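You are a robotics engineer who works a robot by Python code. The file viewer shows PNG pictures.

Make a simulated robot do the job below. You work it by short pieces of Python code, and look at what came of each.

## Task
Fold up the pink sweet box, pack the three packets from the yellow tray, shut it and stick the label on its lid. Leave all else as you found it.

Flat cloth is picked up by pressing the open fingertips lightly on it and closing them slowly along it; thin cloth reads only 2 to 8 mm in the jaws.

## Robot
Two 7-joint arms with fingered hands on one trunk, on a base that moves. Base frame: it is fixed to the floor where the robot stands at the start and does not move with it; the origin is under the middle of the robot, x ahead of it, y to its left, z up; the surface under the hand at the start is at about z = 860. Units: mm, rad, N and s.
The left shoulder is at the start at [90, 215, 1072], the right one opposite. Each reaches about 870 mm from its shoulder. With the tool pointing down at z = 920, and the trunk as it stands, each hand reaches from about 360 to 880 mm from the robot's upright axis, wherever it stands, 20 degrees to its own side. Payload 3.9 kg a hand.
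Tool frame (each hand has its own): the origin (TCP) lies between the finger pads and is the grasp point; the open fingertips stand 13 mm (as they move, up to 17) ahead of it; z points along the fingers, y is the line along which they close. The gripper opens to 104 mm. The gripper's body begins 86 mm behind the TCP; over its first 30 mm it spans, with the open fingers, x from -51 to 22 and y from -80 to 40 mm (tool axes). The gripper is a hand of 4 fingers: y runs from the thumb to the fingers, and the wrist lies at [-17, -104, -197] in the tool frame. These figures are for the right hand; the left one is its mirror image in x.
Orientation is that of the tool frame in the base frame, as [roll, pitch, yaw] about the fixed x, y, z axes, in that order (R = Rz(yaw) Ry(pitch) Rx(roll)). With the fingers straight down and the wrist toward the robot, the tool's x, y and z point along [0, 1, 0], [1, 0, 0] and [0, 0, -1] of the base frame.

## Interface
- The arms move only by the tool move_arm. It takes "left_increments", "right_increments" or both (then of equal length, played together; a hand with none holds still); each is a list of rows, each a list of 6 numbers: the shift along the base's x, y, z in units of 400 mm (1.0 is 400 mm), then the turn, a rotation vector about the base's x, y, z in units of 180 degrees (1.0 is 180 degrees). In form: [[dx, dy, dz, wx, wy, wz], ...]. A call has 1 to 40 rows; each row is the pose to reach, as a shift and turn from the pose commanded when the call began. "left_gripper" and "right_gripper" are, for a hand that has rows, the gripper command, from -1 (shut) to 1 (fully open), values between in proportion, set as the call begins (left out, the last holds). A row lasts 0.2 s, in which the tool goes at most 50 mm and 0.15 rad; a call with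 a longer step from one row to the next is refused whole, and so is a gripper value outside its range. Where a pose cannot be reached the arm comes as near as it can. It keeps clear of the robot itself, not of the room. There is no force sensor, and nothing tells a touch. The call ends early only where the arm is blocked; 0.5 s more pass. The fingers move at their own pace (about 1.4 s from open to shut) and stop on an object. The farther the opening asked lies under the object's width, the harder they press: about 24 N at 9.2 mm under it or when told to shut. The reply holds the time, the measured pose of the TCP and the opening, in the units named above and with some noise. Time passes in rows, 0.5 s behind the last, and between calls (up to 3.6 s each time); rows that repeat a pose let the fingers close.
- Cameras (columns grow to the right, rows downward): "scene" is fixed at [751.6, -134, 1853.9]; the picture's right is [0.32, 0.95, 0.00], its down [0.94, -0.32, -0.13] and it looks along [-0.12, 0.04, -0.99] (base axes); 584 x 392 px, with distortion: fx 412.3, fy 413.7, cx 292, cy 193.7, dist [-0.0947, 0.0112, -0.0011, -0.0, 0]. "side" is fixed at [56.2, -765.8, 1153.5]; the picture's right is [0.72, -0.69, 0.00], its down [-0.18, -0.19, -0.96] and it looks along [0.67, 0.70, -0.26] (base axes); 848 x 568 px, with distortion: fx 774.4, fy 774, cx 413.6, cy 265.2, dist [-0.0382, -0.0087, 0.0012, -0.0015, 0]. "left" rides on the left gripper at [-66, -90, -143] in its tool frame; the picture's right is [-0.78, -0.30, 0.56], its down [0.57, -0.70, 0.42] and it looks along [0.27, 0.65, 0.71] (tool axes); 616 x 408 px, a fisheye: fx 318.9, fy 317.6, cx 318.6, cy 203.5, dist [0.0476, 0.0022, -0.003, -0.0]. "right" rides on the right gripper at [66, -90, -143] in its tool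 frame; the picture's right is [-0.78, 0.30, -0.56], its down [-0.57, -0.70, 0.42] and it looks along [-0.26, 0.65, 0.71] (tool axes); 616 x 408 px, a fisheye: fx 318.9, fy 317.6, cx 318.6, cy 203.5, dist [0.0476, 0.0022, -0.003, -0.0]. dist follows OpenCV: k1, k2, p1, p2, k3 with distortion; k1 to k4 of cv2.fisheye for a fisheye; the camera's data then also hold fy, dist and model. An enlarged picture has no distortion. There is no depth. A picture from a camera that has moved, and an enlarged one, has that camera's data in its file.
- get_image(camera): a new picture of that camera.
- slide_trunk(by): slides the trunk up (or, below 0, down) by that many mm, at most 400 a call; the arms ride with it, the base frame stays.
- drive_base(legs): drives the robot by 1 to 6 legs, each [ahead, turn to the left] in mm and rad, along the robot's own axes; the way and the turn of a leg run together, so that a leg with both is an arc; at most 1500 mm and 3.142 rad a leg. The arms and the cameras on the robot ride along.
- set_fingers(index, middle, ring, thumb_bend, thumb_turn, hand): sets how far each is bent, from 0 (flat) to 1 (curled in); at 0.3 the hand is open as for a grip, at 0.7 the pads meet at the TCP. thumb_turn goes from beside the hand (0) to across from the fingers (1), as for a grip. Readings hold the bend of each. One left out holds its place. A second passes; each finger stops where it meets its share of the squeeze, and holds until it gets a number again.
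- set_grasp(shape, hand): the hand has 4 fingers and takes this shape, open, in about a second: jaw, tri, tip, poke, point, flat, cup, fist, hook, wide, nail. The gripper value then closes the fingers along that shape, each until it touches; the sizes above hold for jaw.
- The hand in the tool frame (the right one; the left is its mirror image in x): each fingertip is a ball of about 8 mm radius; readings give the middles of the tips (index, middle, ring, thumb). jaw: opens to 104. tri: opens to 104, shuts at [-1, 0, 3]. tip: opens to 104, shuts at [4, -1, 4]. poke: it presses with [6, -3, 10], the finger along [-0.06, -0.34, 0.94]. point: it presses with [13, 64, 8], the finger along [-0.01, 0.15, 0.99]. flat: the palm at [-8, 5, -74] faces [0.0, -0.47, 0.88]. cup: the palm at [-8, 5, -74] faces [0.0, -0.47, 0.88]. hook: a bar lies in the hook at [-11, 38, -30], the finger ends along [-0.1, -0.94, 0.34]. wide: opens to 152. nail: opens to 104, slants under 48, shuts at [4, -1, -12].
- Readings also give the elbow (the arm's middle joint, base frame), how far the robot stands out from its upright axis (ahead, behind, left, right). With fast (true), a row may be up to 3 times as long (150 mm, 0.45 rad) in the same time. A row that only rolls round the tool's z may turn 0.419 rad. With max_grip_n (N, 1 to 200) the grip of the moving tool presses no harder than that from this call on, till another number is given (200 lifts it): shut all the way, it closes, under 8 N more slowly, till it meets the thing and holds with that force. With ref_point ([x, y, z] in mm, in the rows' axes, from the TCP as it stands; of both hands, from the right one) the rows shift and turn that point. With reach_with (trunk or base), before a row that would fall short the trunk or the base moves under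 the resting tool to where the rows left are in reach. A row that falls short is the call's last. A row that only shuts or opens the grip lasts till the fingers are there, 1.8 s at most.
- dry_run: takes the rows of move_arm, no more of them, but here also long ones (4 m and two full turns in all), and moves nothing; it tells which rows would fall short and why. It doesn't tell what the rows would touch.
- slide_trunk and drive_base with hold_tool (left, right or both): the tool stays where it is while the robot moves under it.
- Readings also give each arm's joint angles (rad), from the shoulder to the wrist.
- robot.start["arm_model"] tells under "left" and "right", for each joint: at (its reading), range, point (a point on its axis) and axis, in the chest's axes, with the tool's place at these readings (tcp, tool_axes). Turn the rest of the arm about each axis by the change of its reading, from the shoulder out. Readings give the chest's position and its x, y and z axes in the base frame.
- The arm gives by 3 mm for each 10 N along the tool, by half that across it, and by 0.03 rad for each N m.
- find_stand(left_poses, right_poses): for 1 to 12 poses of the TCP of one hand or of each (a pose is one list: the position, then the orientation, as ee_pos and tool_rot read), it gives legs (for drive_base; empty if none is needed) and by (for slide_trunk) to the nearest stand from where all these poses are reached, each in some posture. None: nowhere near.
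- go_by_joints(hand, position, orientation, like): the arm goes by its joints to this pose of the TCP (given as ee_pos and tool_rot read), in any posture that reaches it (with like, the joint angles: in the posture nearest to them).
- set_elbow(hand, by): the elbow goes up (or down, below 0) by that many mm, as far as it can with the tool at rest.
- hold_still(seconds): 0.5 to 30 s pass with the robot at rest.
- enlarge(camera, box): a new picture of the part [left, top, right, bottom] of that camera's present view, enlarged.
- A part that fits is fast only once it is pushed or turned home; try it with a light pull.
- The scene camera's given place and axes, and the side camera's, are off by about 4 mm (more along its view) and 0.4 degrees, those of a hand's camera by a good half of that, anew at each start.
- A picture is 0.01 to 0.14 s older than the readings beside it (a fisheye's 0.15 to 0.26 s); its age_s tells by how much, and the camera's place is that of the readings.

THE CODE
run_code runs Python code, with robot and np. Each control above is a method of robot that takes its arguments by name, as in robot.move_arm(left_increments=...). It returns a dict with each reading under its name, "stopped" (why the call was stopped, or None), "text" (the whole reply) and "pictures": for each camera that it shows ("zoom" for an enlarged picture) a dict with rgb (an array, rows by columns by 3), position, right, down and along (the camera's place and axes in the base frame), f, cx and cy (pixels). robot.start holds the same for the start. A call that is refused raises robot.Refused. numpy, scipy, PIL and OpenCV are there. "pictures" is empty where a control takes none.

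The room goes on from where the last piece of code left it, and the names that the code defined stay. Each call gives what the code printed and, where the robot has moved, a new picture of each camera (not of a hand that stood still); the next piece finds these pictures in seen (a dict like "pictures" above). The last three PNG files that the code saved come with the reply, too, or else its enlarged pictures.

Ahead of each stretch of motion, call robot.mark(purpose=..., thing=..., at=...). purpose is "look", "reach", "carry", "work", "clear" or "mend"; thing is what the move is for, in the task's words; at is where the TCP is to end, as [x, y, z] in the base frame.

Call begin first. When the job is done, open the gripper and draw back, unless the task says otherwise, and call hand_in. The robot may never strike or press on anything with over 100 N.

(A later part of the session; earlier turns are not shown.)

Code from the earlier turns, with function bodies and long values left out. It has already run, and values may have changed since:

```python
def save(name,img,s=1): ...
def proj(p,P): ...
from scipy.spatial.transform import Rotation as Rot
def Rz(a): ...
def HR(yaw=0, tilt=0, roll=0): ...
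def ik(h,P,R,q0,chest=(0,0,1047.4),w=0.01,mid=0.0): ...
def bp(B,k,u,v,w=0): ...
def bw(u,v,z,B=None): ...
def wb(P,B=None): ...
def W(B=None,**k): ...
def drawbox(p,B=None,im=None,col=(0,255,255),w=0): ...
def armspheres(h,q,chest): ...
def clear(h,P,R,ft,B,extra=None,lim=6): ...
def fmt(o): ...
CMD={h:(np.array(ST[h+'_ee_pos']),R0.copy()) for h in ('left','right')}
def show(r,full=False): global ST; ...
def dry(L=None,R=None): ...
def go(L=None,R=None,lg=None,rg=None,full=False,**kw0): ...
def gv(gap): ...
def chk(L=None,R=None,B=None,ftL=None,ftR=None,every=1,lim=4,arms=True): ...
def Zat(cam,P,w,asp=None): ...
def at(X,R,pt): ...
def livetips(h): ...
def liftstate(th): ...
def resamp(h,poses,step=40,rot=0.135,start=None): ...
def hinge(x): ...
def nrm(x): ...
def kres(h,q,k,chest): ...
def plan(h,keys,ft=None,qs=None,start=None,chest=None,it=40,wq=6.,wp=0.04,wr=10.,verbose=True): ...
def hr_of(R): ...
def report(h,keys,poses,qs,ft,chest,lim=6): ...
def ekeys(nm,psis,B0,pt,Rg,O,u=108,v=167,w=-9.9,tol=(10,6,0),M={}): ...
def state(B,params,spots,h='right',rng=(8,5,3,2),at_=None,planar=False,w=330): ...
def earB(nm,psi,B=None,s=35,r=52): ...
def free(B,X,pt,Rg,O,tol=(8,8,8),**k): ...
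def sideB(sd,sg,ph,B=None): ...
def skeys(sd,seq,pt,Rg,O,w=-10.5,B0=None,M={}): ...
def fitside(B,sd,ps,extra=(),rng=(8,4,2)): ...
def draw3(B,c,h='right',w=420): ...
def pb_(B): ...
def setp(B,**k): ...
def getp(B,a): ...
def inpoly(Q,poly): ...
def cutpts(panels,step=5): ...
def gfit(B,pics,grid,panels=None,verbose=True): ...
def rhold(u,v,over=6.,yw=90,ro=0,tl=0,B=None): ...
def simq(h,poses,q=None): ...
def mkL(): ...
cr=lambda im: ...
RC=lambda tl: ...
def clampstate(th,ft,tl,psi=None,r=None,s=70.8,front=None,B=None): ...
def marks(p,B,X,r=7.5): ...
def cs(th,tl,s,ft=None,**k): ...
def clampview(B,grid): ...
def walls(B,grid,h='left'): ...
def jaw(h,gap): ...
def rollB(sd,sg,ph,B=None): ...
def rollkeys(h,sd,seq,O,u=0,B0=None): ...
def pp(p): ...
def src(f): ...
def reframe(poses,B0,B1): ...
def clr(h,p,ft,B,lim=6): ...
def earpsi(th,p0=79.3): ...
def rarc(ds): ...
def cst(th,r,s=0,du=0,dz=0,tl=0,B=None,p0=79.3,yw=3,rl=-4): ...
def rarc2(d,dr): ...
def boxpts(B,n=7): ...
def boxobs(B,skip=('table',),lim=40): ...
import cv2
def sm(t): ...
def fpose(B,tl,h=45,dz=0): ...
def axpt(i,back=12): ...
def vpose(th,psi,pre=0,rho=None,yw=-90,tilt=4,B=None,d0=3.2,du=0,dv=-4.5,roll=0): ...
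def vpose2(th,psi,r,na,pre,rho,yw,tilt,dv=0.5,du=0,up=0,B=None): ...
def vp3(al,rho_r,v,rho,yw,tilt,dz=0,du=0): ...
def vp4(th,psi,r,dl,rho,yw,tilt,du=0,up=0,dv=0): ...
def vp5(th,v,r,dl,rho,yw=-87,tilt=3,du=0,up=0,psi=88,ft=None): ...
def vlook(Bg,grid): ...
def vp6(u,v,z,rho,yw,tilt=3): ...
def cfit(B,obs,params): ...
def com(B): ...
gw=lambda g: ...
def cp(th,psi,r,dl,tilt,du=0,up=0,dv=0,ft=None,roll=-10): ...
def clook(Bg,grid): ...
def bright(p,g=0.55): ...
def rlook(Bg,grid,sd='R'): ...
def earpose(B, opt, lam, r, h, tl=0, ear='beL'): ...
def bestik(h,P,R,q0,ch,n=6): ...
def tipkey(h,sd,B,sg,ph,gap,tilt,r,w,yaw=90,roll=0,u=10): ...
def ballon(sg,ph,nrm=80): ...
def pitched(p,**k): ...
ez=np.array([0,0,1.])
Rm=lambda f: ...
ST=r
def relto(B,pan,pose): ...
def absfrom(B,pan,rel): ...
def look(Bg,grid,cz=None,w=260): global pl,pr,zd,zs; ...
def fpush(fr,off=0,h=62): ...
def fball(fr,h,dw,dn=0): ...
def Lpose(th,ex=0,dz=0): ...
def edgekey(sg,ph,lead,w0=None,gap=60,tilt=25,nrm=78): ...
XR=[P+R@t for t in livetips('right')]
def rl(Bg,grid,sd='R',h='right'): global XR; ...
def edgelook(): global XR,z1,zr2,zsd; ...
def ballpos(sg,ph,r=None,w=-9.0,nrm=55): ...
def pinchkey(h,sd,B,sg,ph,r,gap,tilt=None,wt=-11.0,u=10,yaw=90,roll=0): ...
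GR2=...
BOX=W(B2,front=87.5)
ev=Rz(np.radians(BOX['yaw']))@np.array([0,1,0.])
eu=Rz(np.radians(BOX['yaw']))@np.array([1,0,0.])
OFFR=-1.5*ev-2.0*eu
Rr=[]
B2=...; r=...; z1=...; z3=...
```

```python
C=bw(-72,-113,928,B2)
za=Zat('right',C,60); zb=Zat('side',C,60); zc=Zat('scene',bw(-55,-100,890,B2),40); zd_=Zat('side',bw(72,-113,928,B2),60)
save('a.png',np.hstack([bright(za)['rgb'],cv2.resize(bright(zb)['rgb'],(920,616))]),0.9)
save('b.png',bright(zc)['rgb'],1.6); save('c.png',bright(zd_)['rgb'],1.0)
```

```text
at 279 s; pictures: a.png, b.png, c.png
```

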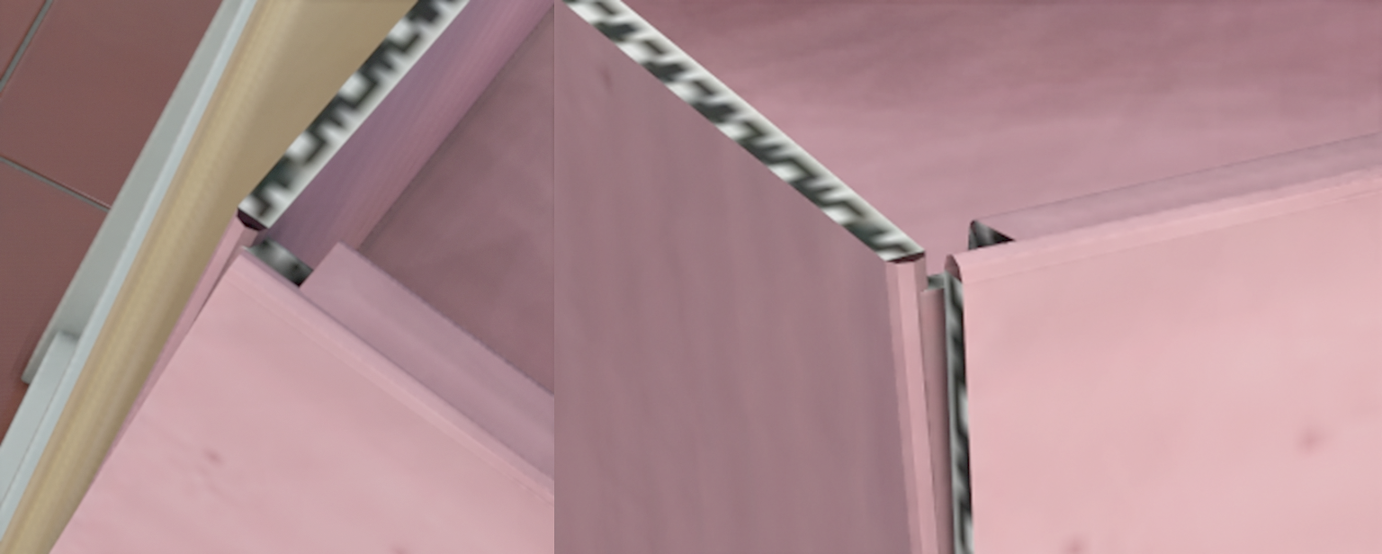

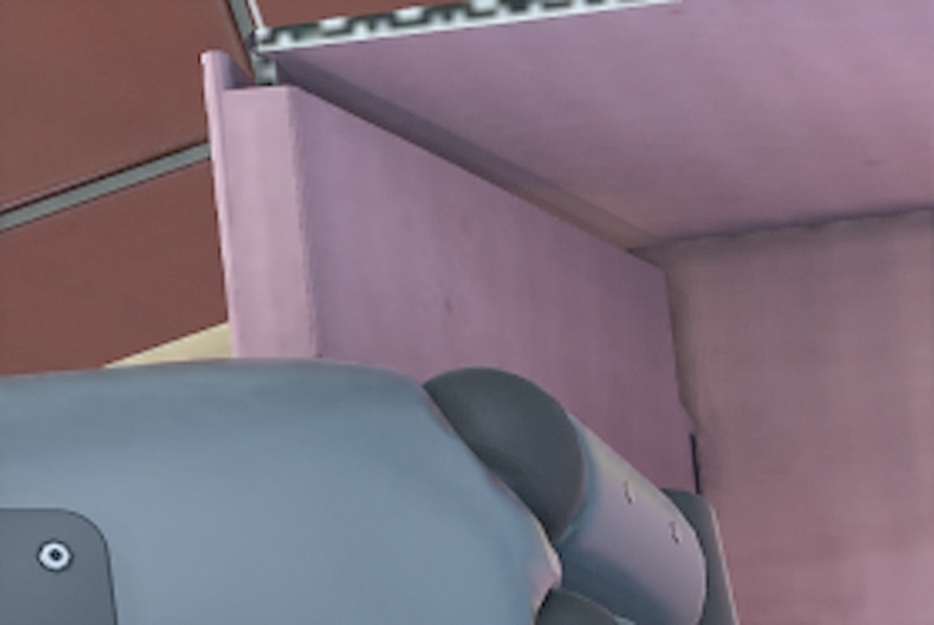

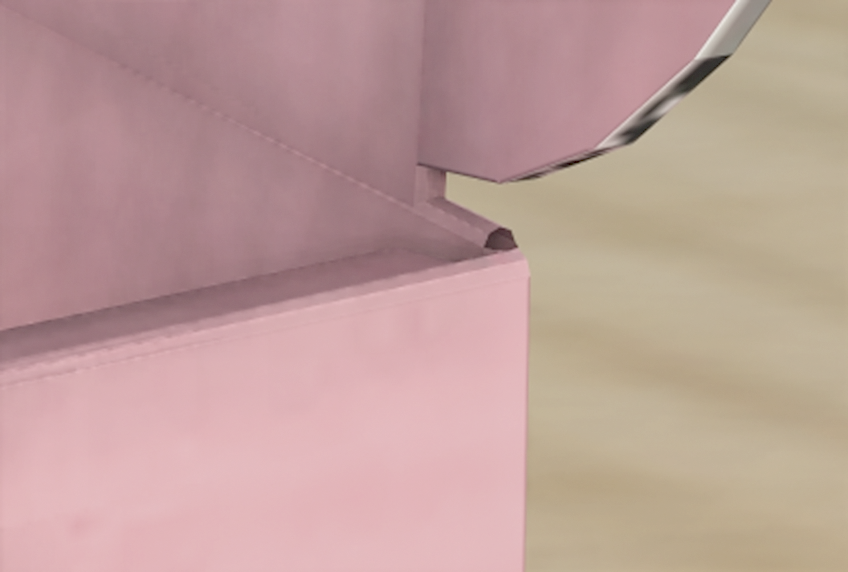

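```python
Bq=W(B2,rimR=90,inR=72,sideR=89.5)
def P3(B,k,u,v,w): return bp(B,k,u,v,w)
for nm,p,s,off in (('R',za,.9,0),('side',zb,.9*920/848,554),('scene',zc,1.6,0)):
    a=proj(p,P3(Bq,'sideR',-75.5,-185,0))[0]*s+[off,0]
    print(nm,'outer hinge',a.round(0))
    for ra in (75,90,105,120,135):
        Bk=W(Bq,rimR=ra,inR=162-ra)
        print('   rim',ra,'inner hinge',((proj(p,P3(Bk,'rimR',-71.5,-191.5,0))[0]*s+[off,0])-a).round(0),'top corner',((proj(p,P3(Bk,'rimR',-71.5,-191.5,-1.5))[0]*s+[off,0])-a).round(0),'tip',((proj(p,P3(Bk,'inR',-68.3,-257.5,-1.5))[0]*s+[off,0])-a).round(0), 'tip h',round(P3(Bk,'inR',-68.3,-257.5,0)[2]-861.5,1))
```

```text
R outer hinge [219. 272.]
   rim 75 inner hinge [108. -33.] top corner [113. -41.] tip [  7. 207.] tip h 7.6
   rim 90 inner hinge [101. -21.] top corner [109. -33.] tip [  2. 214.] tip h 6.0
   rim 105 inner hinge [90. -6.] top corner [101. -21.] tip [ -5. 223.] tip h 4.3
   rim 120 inner hinge [77. 12.] top corner [89. -5.] tip [-13. 235.] tip h 2.7
   rim 135 inner hinge [63. 31.] top corner [76. 14.] tip [-23. 249.] tip h 1.4
side outer hinge [946. 288.]
   rim 75 inner hinge [ 21. -79.] top corner [  23. -101.] tip [-33. 768.] tip h 7.6
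   rim 90 inner hinge [ 21. -53.] top corner [ 19. -78.] tip [-33. 793.] tip h 6.0
   rim 105 inner hinge [ 23. -23.] top corner [ 20. -50.] tip [-31. 820.] tip h 4.3
   rim 120 inner hinge [29.  6.] top corner [ 23. -20.] tip [-25. 848.] tip h 2.7
   rim 135 inner hinge [37. 35.] top corner [29. 11.] tip [-17. 875.] tip h 1.4
scene outer hinge [186.  40.]
   rim 75 inner hinge [60. 24.] top corner [52. 20.] tip [435. 212.] tip h 7.6
   rim 90 inner hinge [67. 29.] top corner [63. 24.] tip [441. 216.] tip h 6.0
   rim 105 inner hinge [70. 35.] top corner [70. 30.] tip [443. 221.] tip h 4.3
   rim 120 inner hinge [68. 41.] top corner [72. 36.] tip [441. 226.] tip h 2.7
   rim 135 inner hinge [62. 46.] top corner [69. 41.] tip [435. 231.] tip h 1.4
at 279 s; pictures: none, as the robot has not moved
```

```python
PR,RR=CMD['right']
def rotu(R,a,B=None):
    e=Rz(np.radians((B or BOX)['yaw']))@np.array([1,0,0.]); return Rot.from_rotvec(e*np.radians(a)).as_matrix()@R
print(hr_of(rotu(RR,5)),hr_of(RR))
Rr=[(PR+ez*1.5,RR),(PR+ez*4,rotu(RR,4)),(PR+ez*6,rotu(RR,8)),(PR+ez*7+ev*1,rotu(RR,11))]
r=go(None,Rr,rg=-1,max_grip_n=200,full=True)
z1=Zat('scene',bw(0,-100,900),90); z3=Zat('side',bw(-30,-110,910),220); zc=Zat('scene',bw(-55,-100,890,B2),40)
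save('a.png',bright(z1)['rgb'],1.4); save('b.png',bright(z3)['rgb'],1.0); save('c.png',bright(zc)['rgb'],1.4)
```

```text
[79.  7.  0.] [79.  2.  0.]
t 280.7 stopped None chest [-1.3, -0.8, 1175.2]
  left [515.1 -93.5 897.1] dev [-1.6 -2.9  1.9] [0.1 0.6 0.2] gap 0.1 q [ 0.7  0.7 -1.2  2.1  0.3 -0.5 -0.6]
     wide [0.71, 0.71, 0.71, 0.7, 1.0] [[-7.0, 4.8, 4.4], [11.0, 4.8, 4.1], [29.8, 4.6, 0.2], [0.3, -8.2, 2.5]] [257.7, 376.8, 1007.4]
  right [ 435.6 -308.4  901.4] dev [-1.  -0.7 -0.4] [ 0.1 -0.2  0.1] gap 14.5 q [-0.1  1.   0.2  2.   1.9 -1.4 -1.1]
     jaw [0.7, 0.69, 0.68, 0.62, 1.0] [[7.9, 9.5, 3.0], [-10.5, 9.6, 3.5], [-29.9, 12.5, -1.5], [-0.5, -12.6, 0.6]] [75.1, -471.7, 1024.1]
  TXT ["right joints allow a turn about the tool's z of: [3.316, -2.443]"]
at 281 s; pictures: scene, right, side, a.png, b.png, c.png
```

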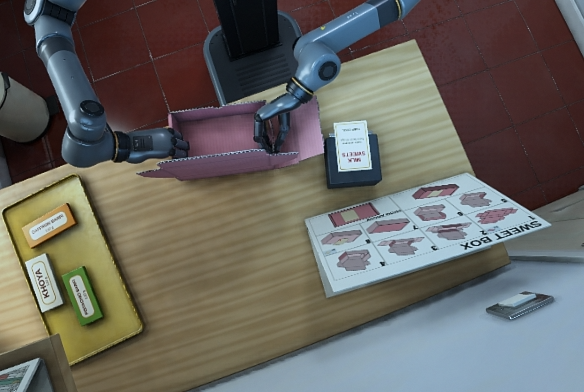

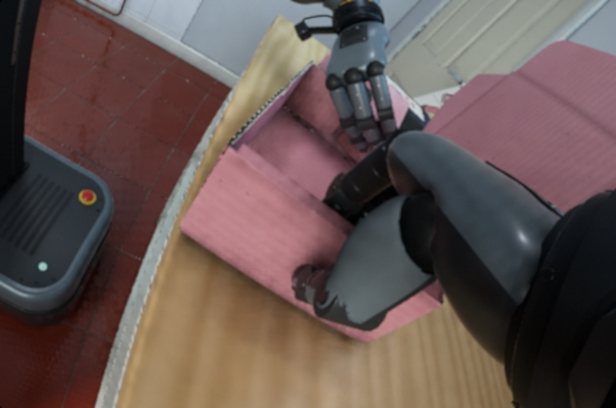

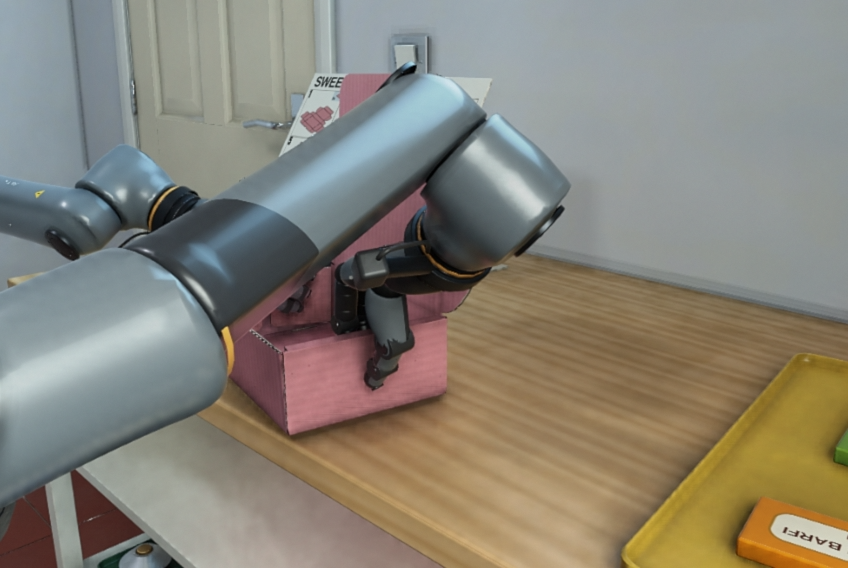

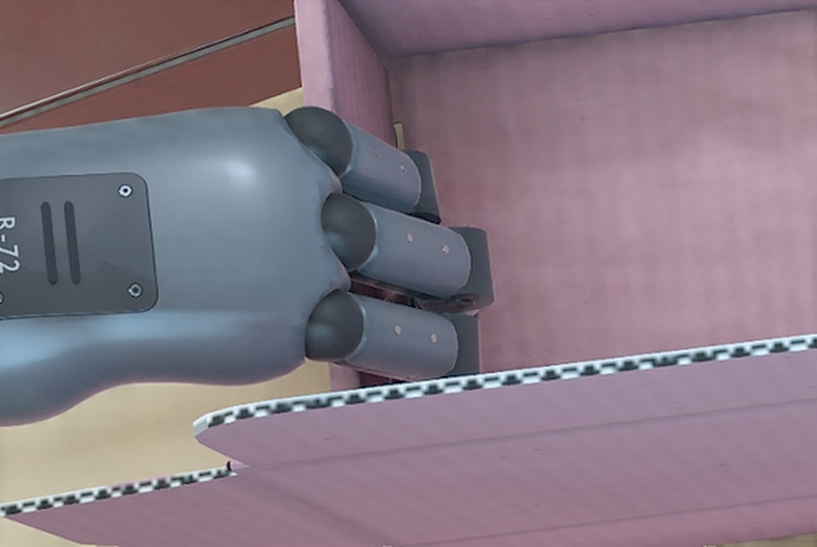

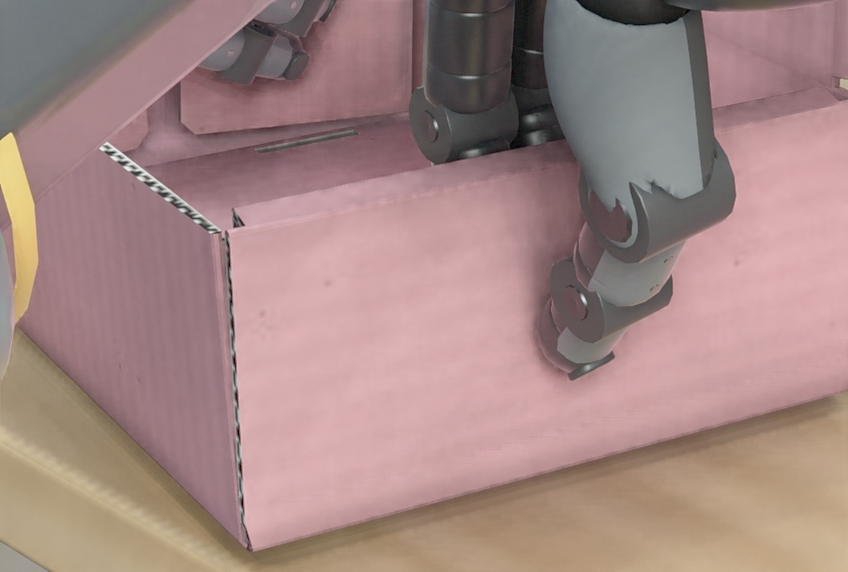

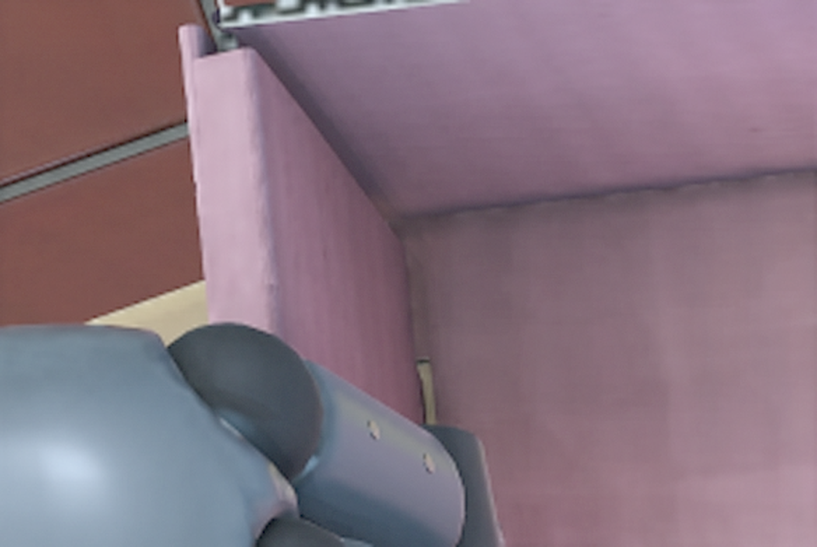

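```python
PR,RR=CMD['right']
Rr=[(PR-ez*2+ev*1,rotu(RR,-4)),(PR-ez*4+ev*1.5,rotu(RR,-8)),(PR-ez*6+ev*1.5,rotu(RR,-12))]
r=go(None,Rr,full=True)
z1=Zat('scene',bw(0,-100,900),90); z3=Zat('side',bw(-30,-110,910),220); zc=Zat('scene',bw(-55,-100,890,B2),40)
B2=look(W(B2,rimR=90,inR=90,sideR=90),[{'x':(3,1),'y':(3,1),'yaw':(1.5,.5)},{'front':(3,1)},{'back':(2,.5)},{'sideL':(8,1)}])
save('b.png',bright(z3)['rgb'],1.0); save('c.png',bright(zc)['rgb'],1.4)
```

```text
t 282.0 stopped None chest [-2.9, 0.8, 1175.3]
  left [515.4 -91.9 899.1] dev [-1.3 -1.3  3.9] [0.1 0.6 0.2] gap 0.1 q [ 0.7  0.7 -1.2  2.1  0.3 -0.5 -0.6]
     wide [0.71, 0.71, 0.71, 0.7, 1.0] [[-7.0, 4.8, 4.4], [11.0, 4.8, 4.1], [29.8, 4.6, 0.2], [0.3, -8.2, 2.5]] [262.1, 375.7, 1010.0]
  right [ 436.7 -307.5  899.2] dev [-0.2 -1.3  3.4] [-0.2 -0.3  0. ] gap 6.3 q [-0.   1.1  0.1  2.1  1.7 -1.4 -0.9]
     jaw [0.7, 0.7, 0.7, 0.64, 1.0] [[7.9, 7.3, 4.3], [-11.0, 7.7, 2.9], [-29.8, 10.1, -0.6], [-0.3, -13.0, 1.3]] [88.6, -485.1, 1045.3]
  TXT ["right joints allow a turn about the tool's z of: [2.443, -2.618]"]
gfit {'x': 459.5, 'y': -199.3, 'yaw': -11.3, 'front': 89.0, 'back': 87.0, 'sideL': 35.6} 771
at 282 s; pictures: scene, right, side, a.png, b.png, c.png
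```

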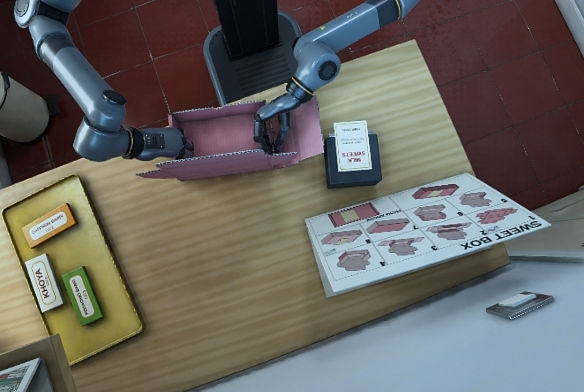

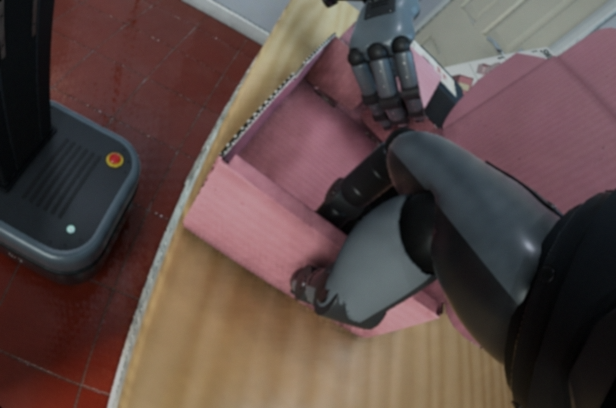

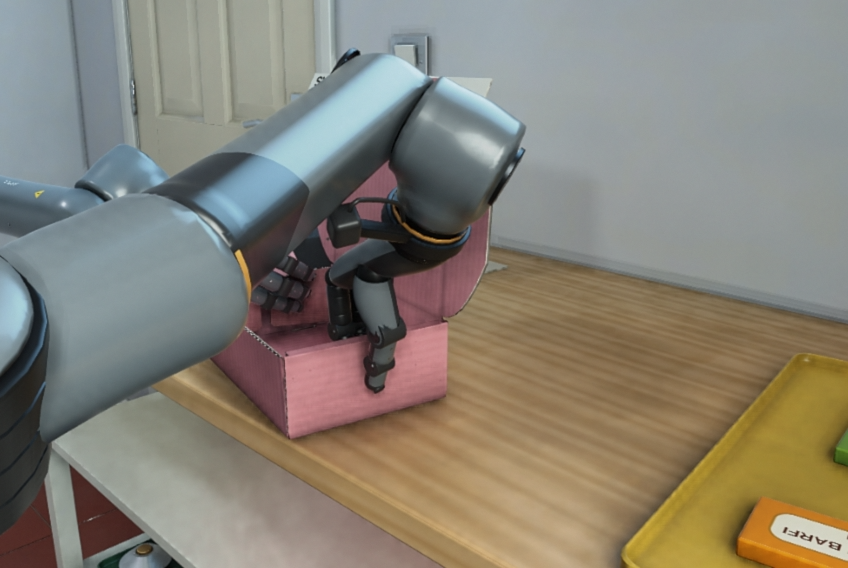

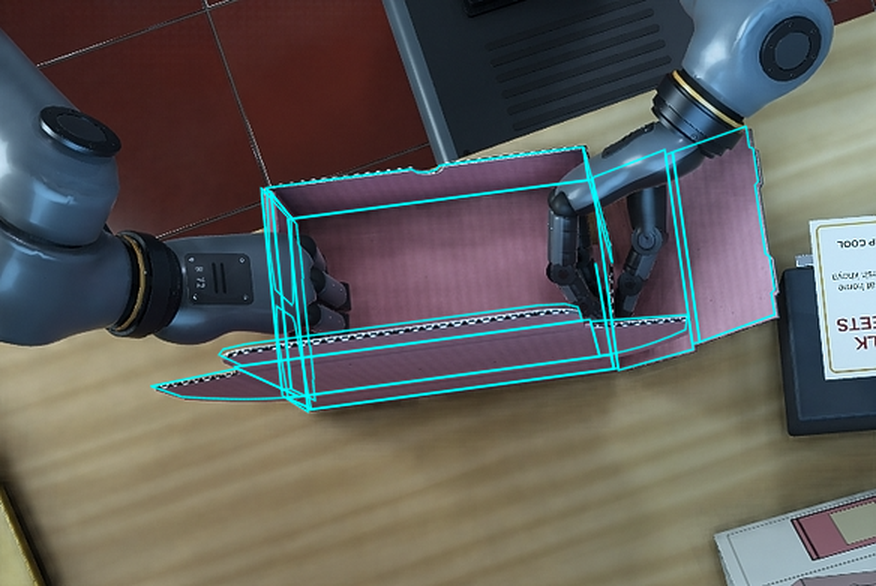

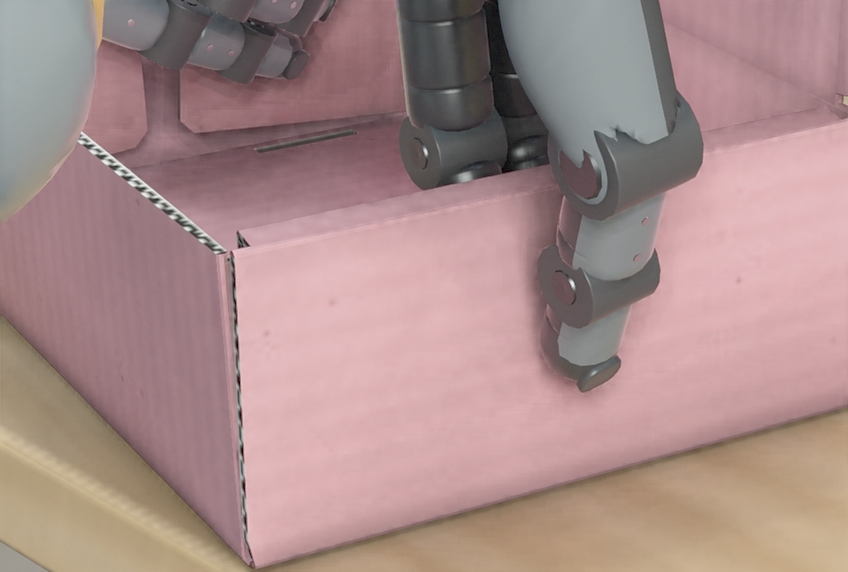

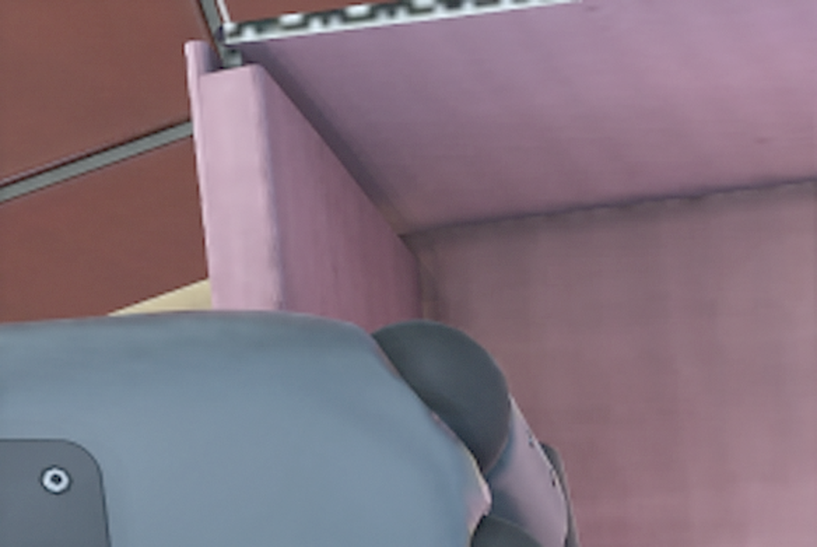

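```python
BOX=W(B2,rimR=90.,inR=90.,sideR=90.,feR=90.,beR=90.,sideL=37.,feL=80.,beL=90.)
ev=Rz(np.radians(BOX['yaw']))@np.array([0,1,0.]); eu=Rz(np.radians(BOX['yaw']))@np.array([1,0,0.])
BN=W(BOX,x=505.,y=-320.,yaw=-5.,front=86.5,back=86.,beL=80.)
def bmix(f): return W(BOX if f==0 else BN,x=BOX['x']+f*(BN['x']-BOX['x']),y=BOX['y']+f*(BN['y']-BOX['y']),yaw=BOX['yaw']+f*(BN['yaw']-BOX['yaw']))
PL,RL=CMD['left']; PR,RR=CMD['right']
GL=42; ftL=jaw('left',GL)
Rl=HR(BN['yaw']-90,25,0)
Bs0=rollB('L',38,3,BN)
tipP=bp(Bs0,'inL',10,257.5,0)
evn=Rz(np.radians(BN['yaw']))@np.array([0,1,0.])
pre=at(tipP+evn*20+ez*6,Rl,ftL[1]); print(pre[0])
Rm=lambda f: Rot.from_rotvec(Rot.from_matrix(Rl@RL.T).as_rotvec()*f).as_matrix()@RL
Lr=[(PL+ez*3,RL),(PL+ez*10-eu*2,Rm(.03)),(PL+ez*35-eu*8,Rm(.13)),(PL+ez*68-eu*14,Rm(.25)),(PL+ez*95-eu*14,Rm(.37))]
top=(np.array([pre[0][0],pre[0][1]+4,995.]),Rm(.85))
Lr+=resamp('left',[top],start=Lr[-1],rot=.14)
Lr+=[(pre[0]+ez*38,Rm(.95)),(pre[0]+ez*12,Rl),pre]
n=len(Lr); fs=[0,0,0,0]+[.06,.22,.45,.7,.9,1]+[1]*(n-10)
Rr=[reframe([(PR+ez*(2.5 if f>0 else 0),RR)],BOX,bmix(f))[0] for f in fs]
print(n)
chk(Lr,Rr,[bmix(f) for f in fs],ftL=ftL,lim=9)
print(dry(Lr,Rr))
```

```text
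[527.8 -47.4 949.1]
12
0  |L palm/feL:-5 thumb/sideL:-1 thumbtip/sideL:1 thumb/rimL:2 thumb/inL:4 index/feL:6 |R thumbtip/sideR:-4 indextip/inR:-1 thumb/sideR:-1 middletip/inR:-0 thumbtip/feR:-0 thumbtip/beR:1 index/inR:2 ringtip/inR:2 thumbtip/inR:2 indextip/feR:2 middletip/beR:3 thumb/feR:3 middle/inR:4 thumb/beR:4 index/feR:5 ringtip/beR:5 indextip/sideR:6 ring/inR:6 thumb/inR:6 middletip/sideR:6 middle/beR:7 index/sideR:8 ringtip/sideR:8 ring/beR:9 
1  |L palm/feL:3 thumb/sideL:4 thumb/rimL:5 thumbtip/sideL:6 thumb/inL:7 index/feL:9 |R thumbtip/sideR:-4 indextip/inR:-1 thumb/sideR:-1 middletip/inR:-0 thumbtip/feR:-0 thumbtip/beR:1 index/inR:2 ringtip/inR:2 thumbtip/inR:2 indextip/feR:2 middletip/beR:3 thumb/feR:3 middle/inR:4 thumb/beR:4 index/feR:5 ringtip/beR:5 indextip/sideR:6 ring/inR:6 thumb/inR:6 middletip/sideR:6 middle/beR:7 index/sideR:8 ringtip/sideR:8 ring/beR:9 
2  |L  |R thumbtip/sideR:-4 indextip/inR:-1 thumb/sideR:-1 middletip/inR:-0 thumbtip/feR:-0 thumbtip/beR:1 index/inR:2 ringtip/inR:2 thumbtip/inR:2 indextip/feR:2 middletip/beR:3 thumb/feR:3 middle/inR:4 thumb/beR:4 index/feR:5 ringtip/beR:5 indextip/sideR:6 ring/inR:6 thumb/inR:6 middletip/sideR:6 middle/beR:7 index/sideR:8 ringtip/sideR:8 ring/beR:9 
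3  |L  |R thumbtip/sideR:-4 indextip/inR:-1 thumb/sideR:-1 middletip/inR:-0 thumbtip/feR:-0 thumbtip/beR:1 index/inR:2 ringtip/inR:2 thumbtip/inR:2 indextip/feR:2 middletip/beR:3 thumb/feR:3 middle/inR:4 thumb/beR:4 index/feR:5 ringtip/beR:5 indextip/sideR:6 ring/inR:6 thumb/inR:6 middletip/sideR:6 middle/beR:7 index/sideR:8 ringtip/sideR:8 ring/beR:9 
4  |L  |R thumbtip/sideR:-4 indextip/inR:-1 thumb/sideR:-1 middletip/inR:-0 thumbtip/feR:1 index/inR:2 thumbtip/beR:2 ringtip/inR:2 thumbtip/inR:2 indextip/feR:2 middletip/beR:3 middle/inR:4 thumb/feR:4 thumb/beR:5 index/feR:5 ringtip/beR:5 indextip/sideR:6 ring/inR:6 thumb/inR:6 middletip/sideR:6 middle/beR:7 index/sideR:8 ringtip/sideR:8 thumb/rimR:9 ring/beR:9 
5  |L  |R thumbtip/sideR:-4 indextip/inR:-1 thumb/sideR:-1 middletip/inR:-0 thumbtip/feR:1 index/inR:2 thumbtip/beR:2 ringtip/inR:2 thumbtip/inR:2 indextip/feR:2 middletip/beR:3 middle/inR:4 thumb/feR:4 thumb/beR:5 index/feR:5 ringtip/beR:5 indextip/sideR:6 ring/inR:6 thumb/inR:6 middletip/sideR:6 middle/beR:7 index/sideR:8 ringtip/sideR:8 thumb/rimR:9 ring/beR:9 
6  |L  |R thumbtip/sideR:-4 indextip/inR:-1 thumb/sideR:-1 middletip/inR:-0 thumbtip/feR:1 index/inR:2 thumbtip/beR:2 ringtip/inR:2 thumbtip/inR:2 indextip/feR:2 middletip/beR:3 middle/inR:4 thumb/feR:4 thumb/beR:5 index/feR:5 ringtip/beR:5 indextip/sideR:6 ring/inR:6 thumb/inR:6 middletip/sideR:6 middle/beR:7 index/sideR:8 ringtip/sideR:8 thumb/rimR:9 ring/beR:9 
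7  |L  |R thumbtip/sideR:-4 indextip/inR:-1 thumb/sideR:-1 middletip/inR:-0 thumbtip/feR:1 index/inR:2 thumbtip/beR:2 ringtip/inR:2 thumbtip/inR:2 indextip/feR:2 middletip/beR:3 middle/inR:4 thumb/feR:4 thumb/beR:5 index/feR:5 ringtip/beR:5 indextip/sideR:6 ring/inR:6 thumb/inR:6 middletip/sideR:6 middle/beR:7 index/sideR:8 ringtip/sideR:8 thumb/rimR:9 ring/beR:9 
8  |L  |R thumbtip/sideR:-4 indextip/inR:-1 thumb/sideR:-1 middletip/inR:-0 thumbtip/feR:1 index/inR:2 thumbtip/beR:2 ringtip/inR:2 thumbtip/inR:2 indextip/feR:2 middletip/beR:3 middle/inR:4 thumb/feR:4 thumb/beR:5 index/feR:5 ringtip/beR:5 indextip/sideR:6 ring/inR:6 thumb/inR:6 middletip/sideR:6 middle/beR:7 index/sideR:8 ringtip/sideR:8 thumb/rimR:9 ring/beR:9 
9  |L  |R thumbtip/sideR:-4 indextip/inR:-1 thumb/sideR:-1 middletip/inR:-0 thumbtip/feR:1 index/inR:2 thumbtip/beR:2 ringtip/inR:2 thumbtip/inR:2 indextip/feR:2 middletip/beR:3 middle/inR:4 thumb/feR:4 thumb/beR:5 index/feR:5 ringtip/beR:5 indextip/sideR:6 ring/inR:6 thumb/inR:6 middletip/sideR:6 middle/beR:7 index/sideR:8 ringtip/sideR:8 thumb/rimR:9 ring/beR:9 
10  |L  |R thumbtip/sideR:-4 indextip/inR:-1 thumb/sideR:-1 middletip/inR:-0 thumbtip/feR:1 index/inR:2 thumbtip/beR:2 ringtip/inR:2 thumbtip/inR:2 indextip/feR:2 middletip/beR:3 middle/inR:4 thumb/feR:4 thumb/beR:5 index/feR:5 ringtip/beR:5 indextip/sideR:6 ring/inR:6 thumb/inR:6 middletip/sideR:6 middle/beR:7 index/sideR:8 ringtip/sideR:8 thumb/rimR:9 ring/beR:9 
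11  |L  |R thumbtip/sideR:-4 indextip/inR:-1 thumb/sideR:-1 middletip/inR:-0 thumbtip/feR:1 index/inR:2 thumbtip/beR:2 ringtip/inR:2 thumbtip/inR:2 indextip/feR:2 middletip/beR:3 middle/inR:4 thumb/feR:4 thumb/beR:5 index/feR:5 ringtip/beR:5 indextip/sideR:6 ring/inR:6 thumb/inR:6 middletip/sideR:6 middle/beR:7 index/sideR:8 ringtip/sideR:8 thumb/rimR:9 ring/beR:9 
q end [ 0.9  0.8 -0.8  1.7  2.  -0.9 -0.9] [ 0.3  1.1 -0.   1.5  1.8 -1.7 -1.3]
DRY ['every row is in reach']
True
at 282 s; pictures: scene, side
```

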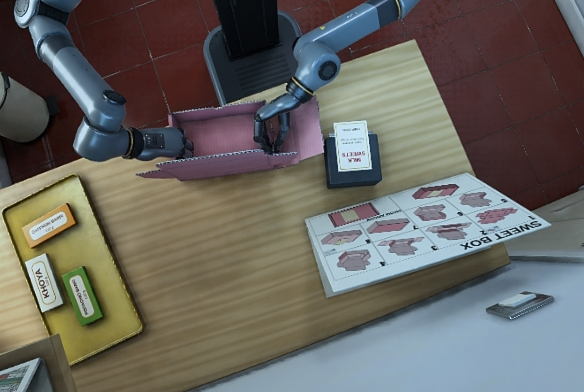

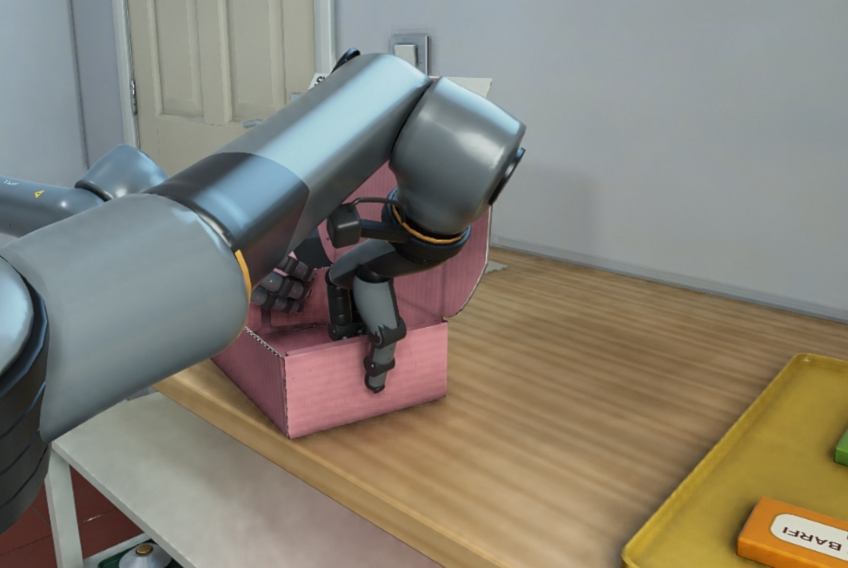

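```python
robot.mark(purpose='reach',thing='left side panel of the sweet box',at=pre[0].round(0).tolist())
r=go(Lr,Rr,lg=gw(GL+1.5),full=True)
B2=look(BN,[{'x':(6,2),'y':(6,2),'yaw':(4,1)},{'x':(2,1),'y':(2,1),'yaw':(1,.5)},{'front':(6,1)},{'back':(6,1)},{'sideL':(8,1),'inL':(6,2)},{'feL':(10,2)},{'beL':(10,2)}])
```

```text
t 284.7 stopped None chest [-0.8, 0.2, 1175.9]
  left [526.9 -47.3 950.5] dev [-0.9  0.1  1.4] [-0.  -0.1 -0.2] gap 42.8 q [ 1.   0.8 -1.   1.7  2.1 -0.9 -0.9]
     wide [0.53, 0.53, 0.53, 0.54, 1.0] [[-9.0, 30.6, 4.0], [10.9, 30.2, 4.1], [31.9, 29.6, 1.2], [-0.4, -30.9, 2.5]] [313.1, 382.1, 1102.5]
  right [ 495.1 -429.9  897.4] dev [ 0.8 -1.1 -0.9] [ 0.2 -0.4  0.4] gap 5.0 q [ 0.3  1.1 -0.   1.5  1.8 -1.7 -1.3]
     jaw [0.7, 0.7, 0.7, 0.64, 1.0] [[7.9, 7.3, 4.3], [-10.6, 8.0, 3.7], [-29.8, 10.1, -0.6], [-0.5, -13.0, 1.0]] [157.3, -478.5, 1063.8]
  TXT ["left joints allow a turn about the tool's z of: [2.443, -0.349]", "right joints allow a turn about the tool's z of: [3.84, -1.92]"]
gfit {'x': 501.2, 'y': -317.7, 'yaw': -1.6, 'front': 86.8, 'back': 85.0, 'sideL': 35.8, 'inL': 3.7, 'feL': 84.9, 'beL': 79.6} 1150
at 285 s; pictures: scene, right, left, side, a.png, b.png, c.png
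```

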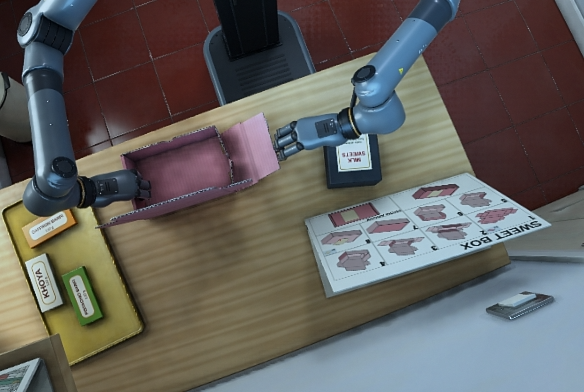

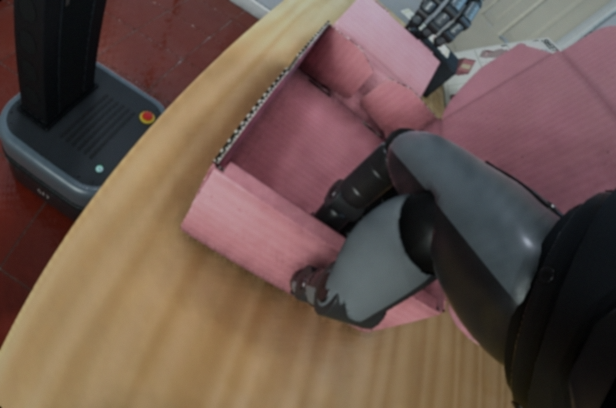

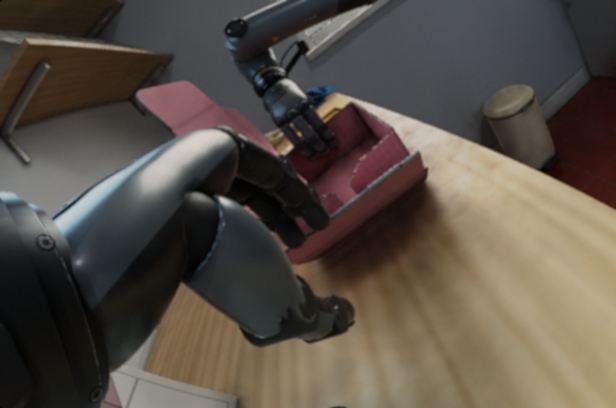

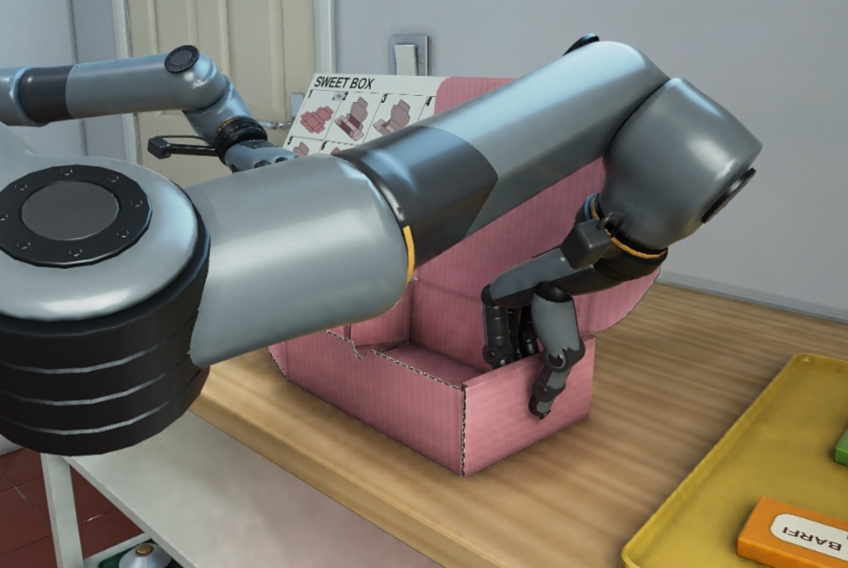

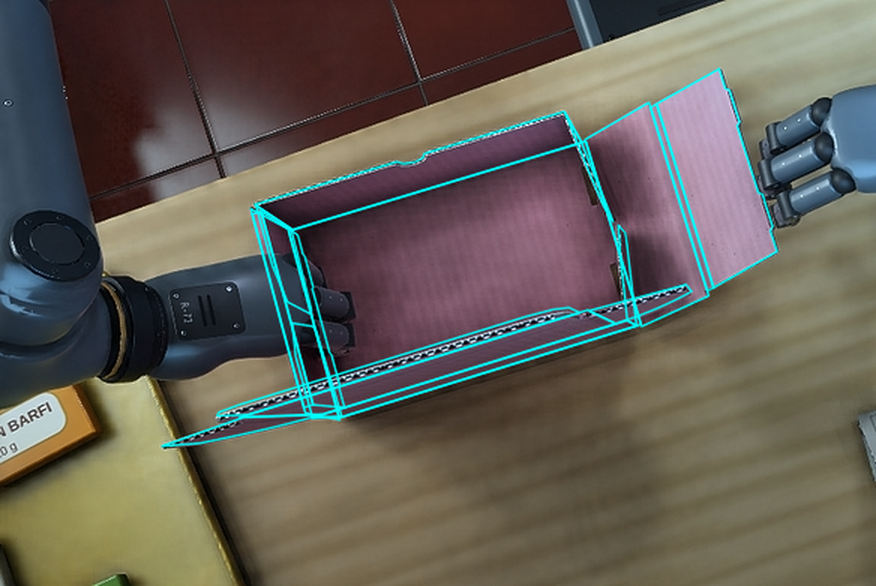

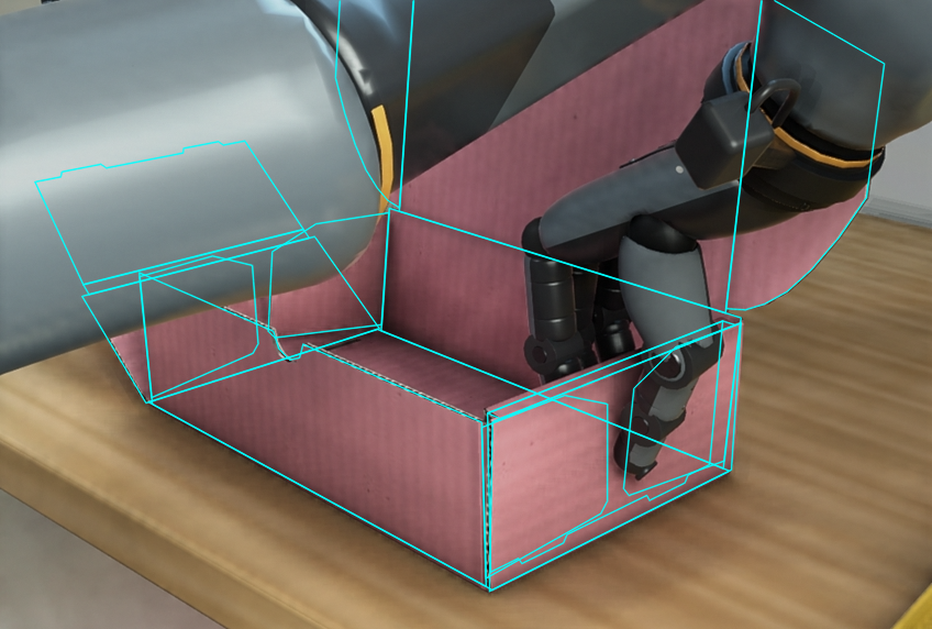

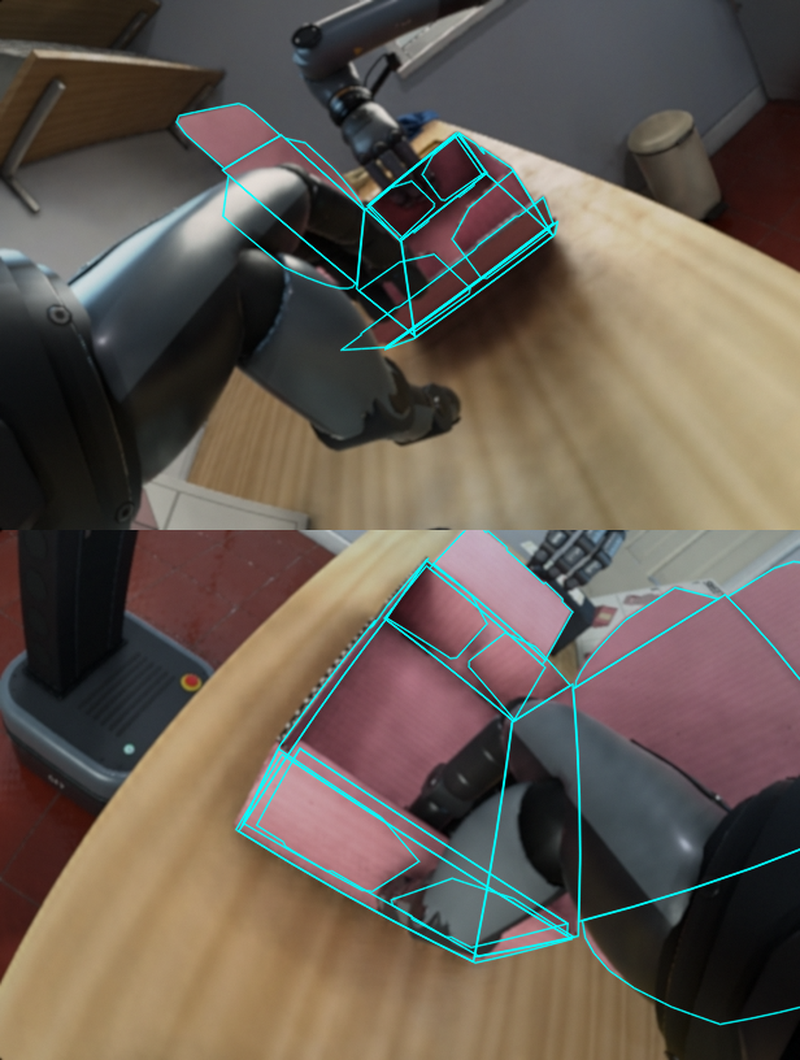

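```python
BOX=B2
ev=Rz(np.radians(BOX['yaw']))@np.array([0,1,0.]); eu=Rz(np.radians(BOX['yaw']))@np.array([1,0,0.])
ftL=livetips('left')
seq=[(36,5,63,-13),(41,5,62,-9.5),(50,7,62,-9.3),(59,9,62,-9.2),(67,12,62.5,-9.2),(73,15,63,-9.2)]
K=[tipkey('left','L',BOX,a,b,GL,25,r_,w) for a,b,r_,w in seq]
Lr=[k[0] for k in K]
PR,RR=CMD['right']; Rr=[(PR-ez*1.5,RR),(PR-ez*3,RR)]
ch=np.array(ST['chest position']); q=np.array(ST['left_joint angles'])
for p,Bk,ft in K:
    q,e,a,PP=ik('left',p[0],p[1],q,ch,0.02); print((p[0]-CMD['left'][0]).round(0),f'e{e:.0f}',fmt(clear('left',p[0],p[1],ft,Bk,armspheres('left',q,ch),12)[0]))
if dry(Lr,Rr):
    robot.mark(purpose='work',thing='left side panel of the sweet box',at=Lr[-1][0].round(0).tolist())
    r=go(Lr,Rr)
    GL1=[{'x':(2,1),'y':(2,1),'yaw':(1,.5)},{'sideL':(8,2),'inL':(16,4)},{'sideL':(2,.5),'inL':(4,1)},{'front':(3,1)},{'back':(3,.5)}]
    B2=rl(rollB('L',74,13,BOX),GL1,'L','left')
    z1=Zat('scene',XR[1],60); zr2=Zat('right',XR[1],70); zl2=Zat('left',XR[1],130)
    save('b.png',marks(bright(z1),B2,XR),1.4); save('c.png',np.hstack([marks(bright(zr2),B2,XR),marks(bright(zl2),B2,XR)]),1.0)
```

```text
[-20.  -9. -20.] e0 middle/inL:-6 ring/inL:-6 index/inL:-3 ringtip/inL:3 middletip/inL:4 indextip/inL:5
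[-20. -19.  -8.] e0 middle/inL:-7 ring/inL:-6 index/inL:-5 ringtip/inL:-1 middletip/inL:0 indextip/inL:1
[-21. -36.   9.] e0 middle/inL:-6 ring/inL:-5 index/inL:-3 ringtip/inL:-0 middletip/inL:0 indextip/inL:1
[-22. -56.  23.] e0 middle/inL:-4 ring/inL:-3 index/inL:-2 middletip/inL:0 ringtip/inL:1 indextip/inL:1
[-22. -76.  33.] e0 middle/inL:-2 ring/inL:-1 index/inL:-1 middletip/inL:0 indextip/inL:1 ringtip/inL:1
[-23. -93.  39.] e0 middle/inL:-1 middletip/inL:0 index/inL:0 ring/inL:1 indextip/inL:1 ringtip/inL:2
DRY ['every row is in reach']
t 287.1 stopped None chest [-2.4, -0.5, 1176.4]
  left [ 505.7 -137.4  988.6] dev [0.4 3.1 0.6] [ 0.2 -0.1 -0.3] gap 44.0 q [ 1.2  0.7 -1.1  1.8  1.9 -0.7 -0.6]
  right [ 493.9 -429.2  897.3] dev [-0.4 -0.4  2. ] [-0.  -0.4  0.5] gap 5.5 q [ 0.3  1.1 -0.   1.5  1.8 -1.7 -1.3]
  TXT ["left joints allow a turn about the tool's z of: [2.793, -0.175]", "right joints allow a turn about the tool's z of: [3.84, -1.92]"]
gfit {'x': 499.3, 'y': -319.1, 'yaw': -1.5, 'sideL': 71.7, 'inL': 8.0, 'front': 84.3, 'back': 84.8} 961
tips on inner (u,r,w) [[-8.9, 66.1, -9.8], [11.1, 67.1, -10.2], [32.1, 69.2, -10.6]] thumb on side (u,h,w) [  0.8 135.  -52.5] phi 14.5
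at 287 s; pictures: scene, left, side, a.png, b.png, c.png
```

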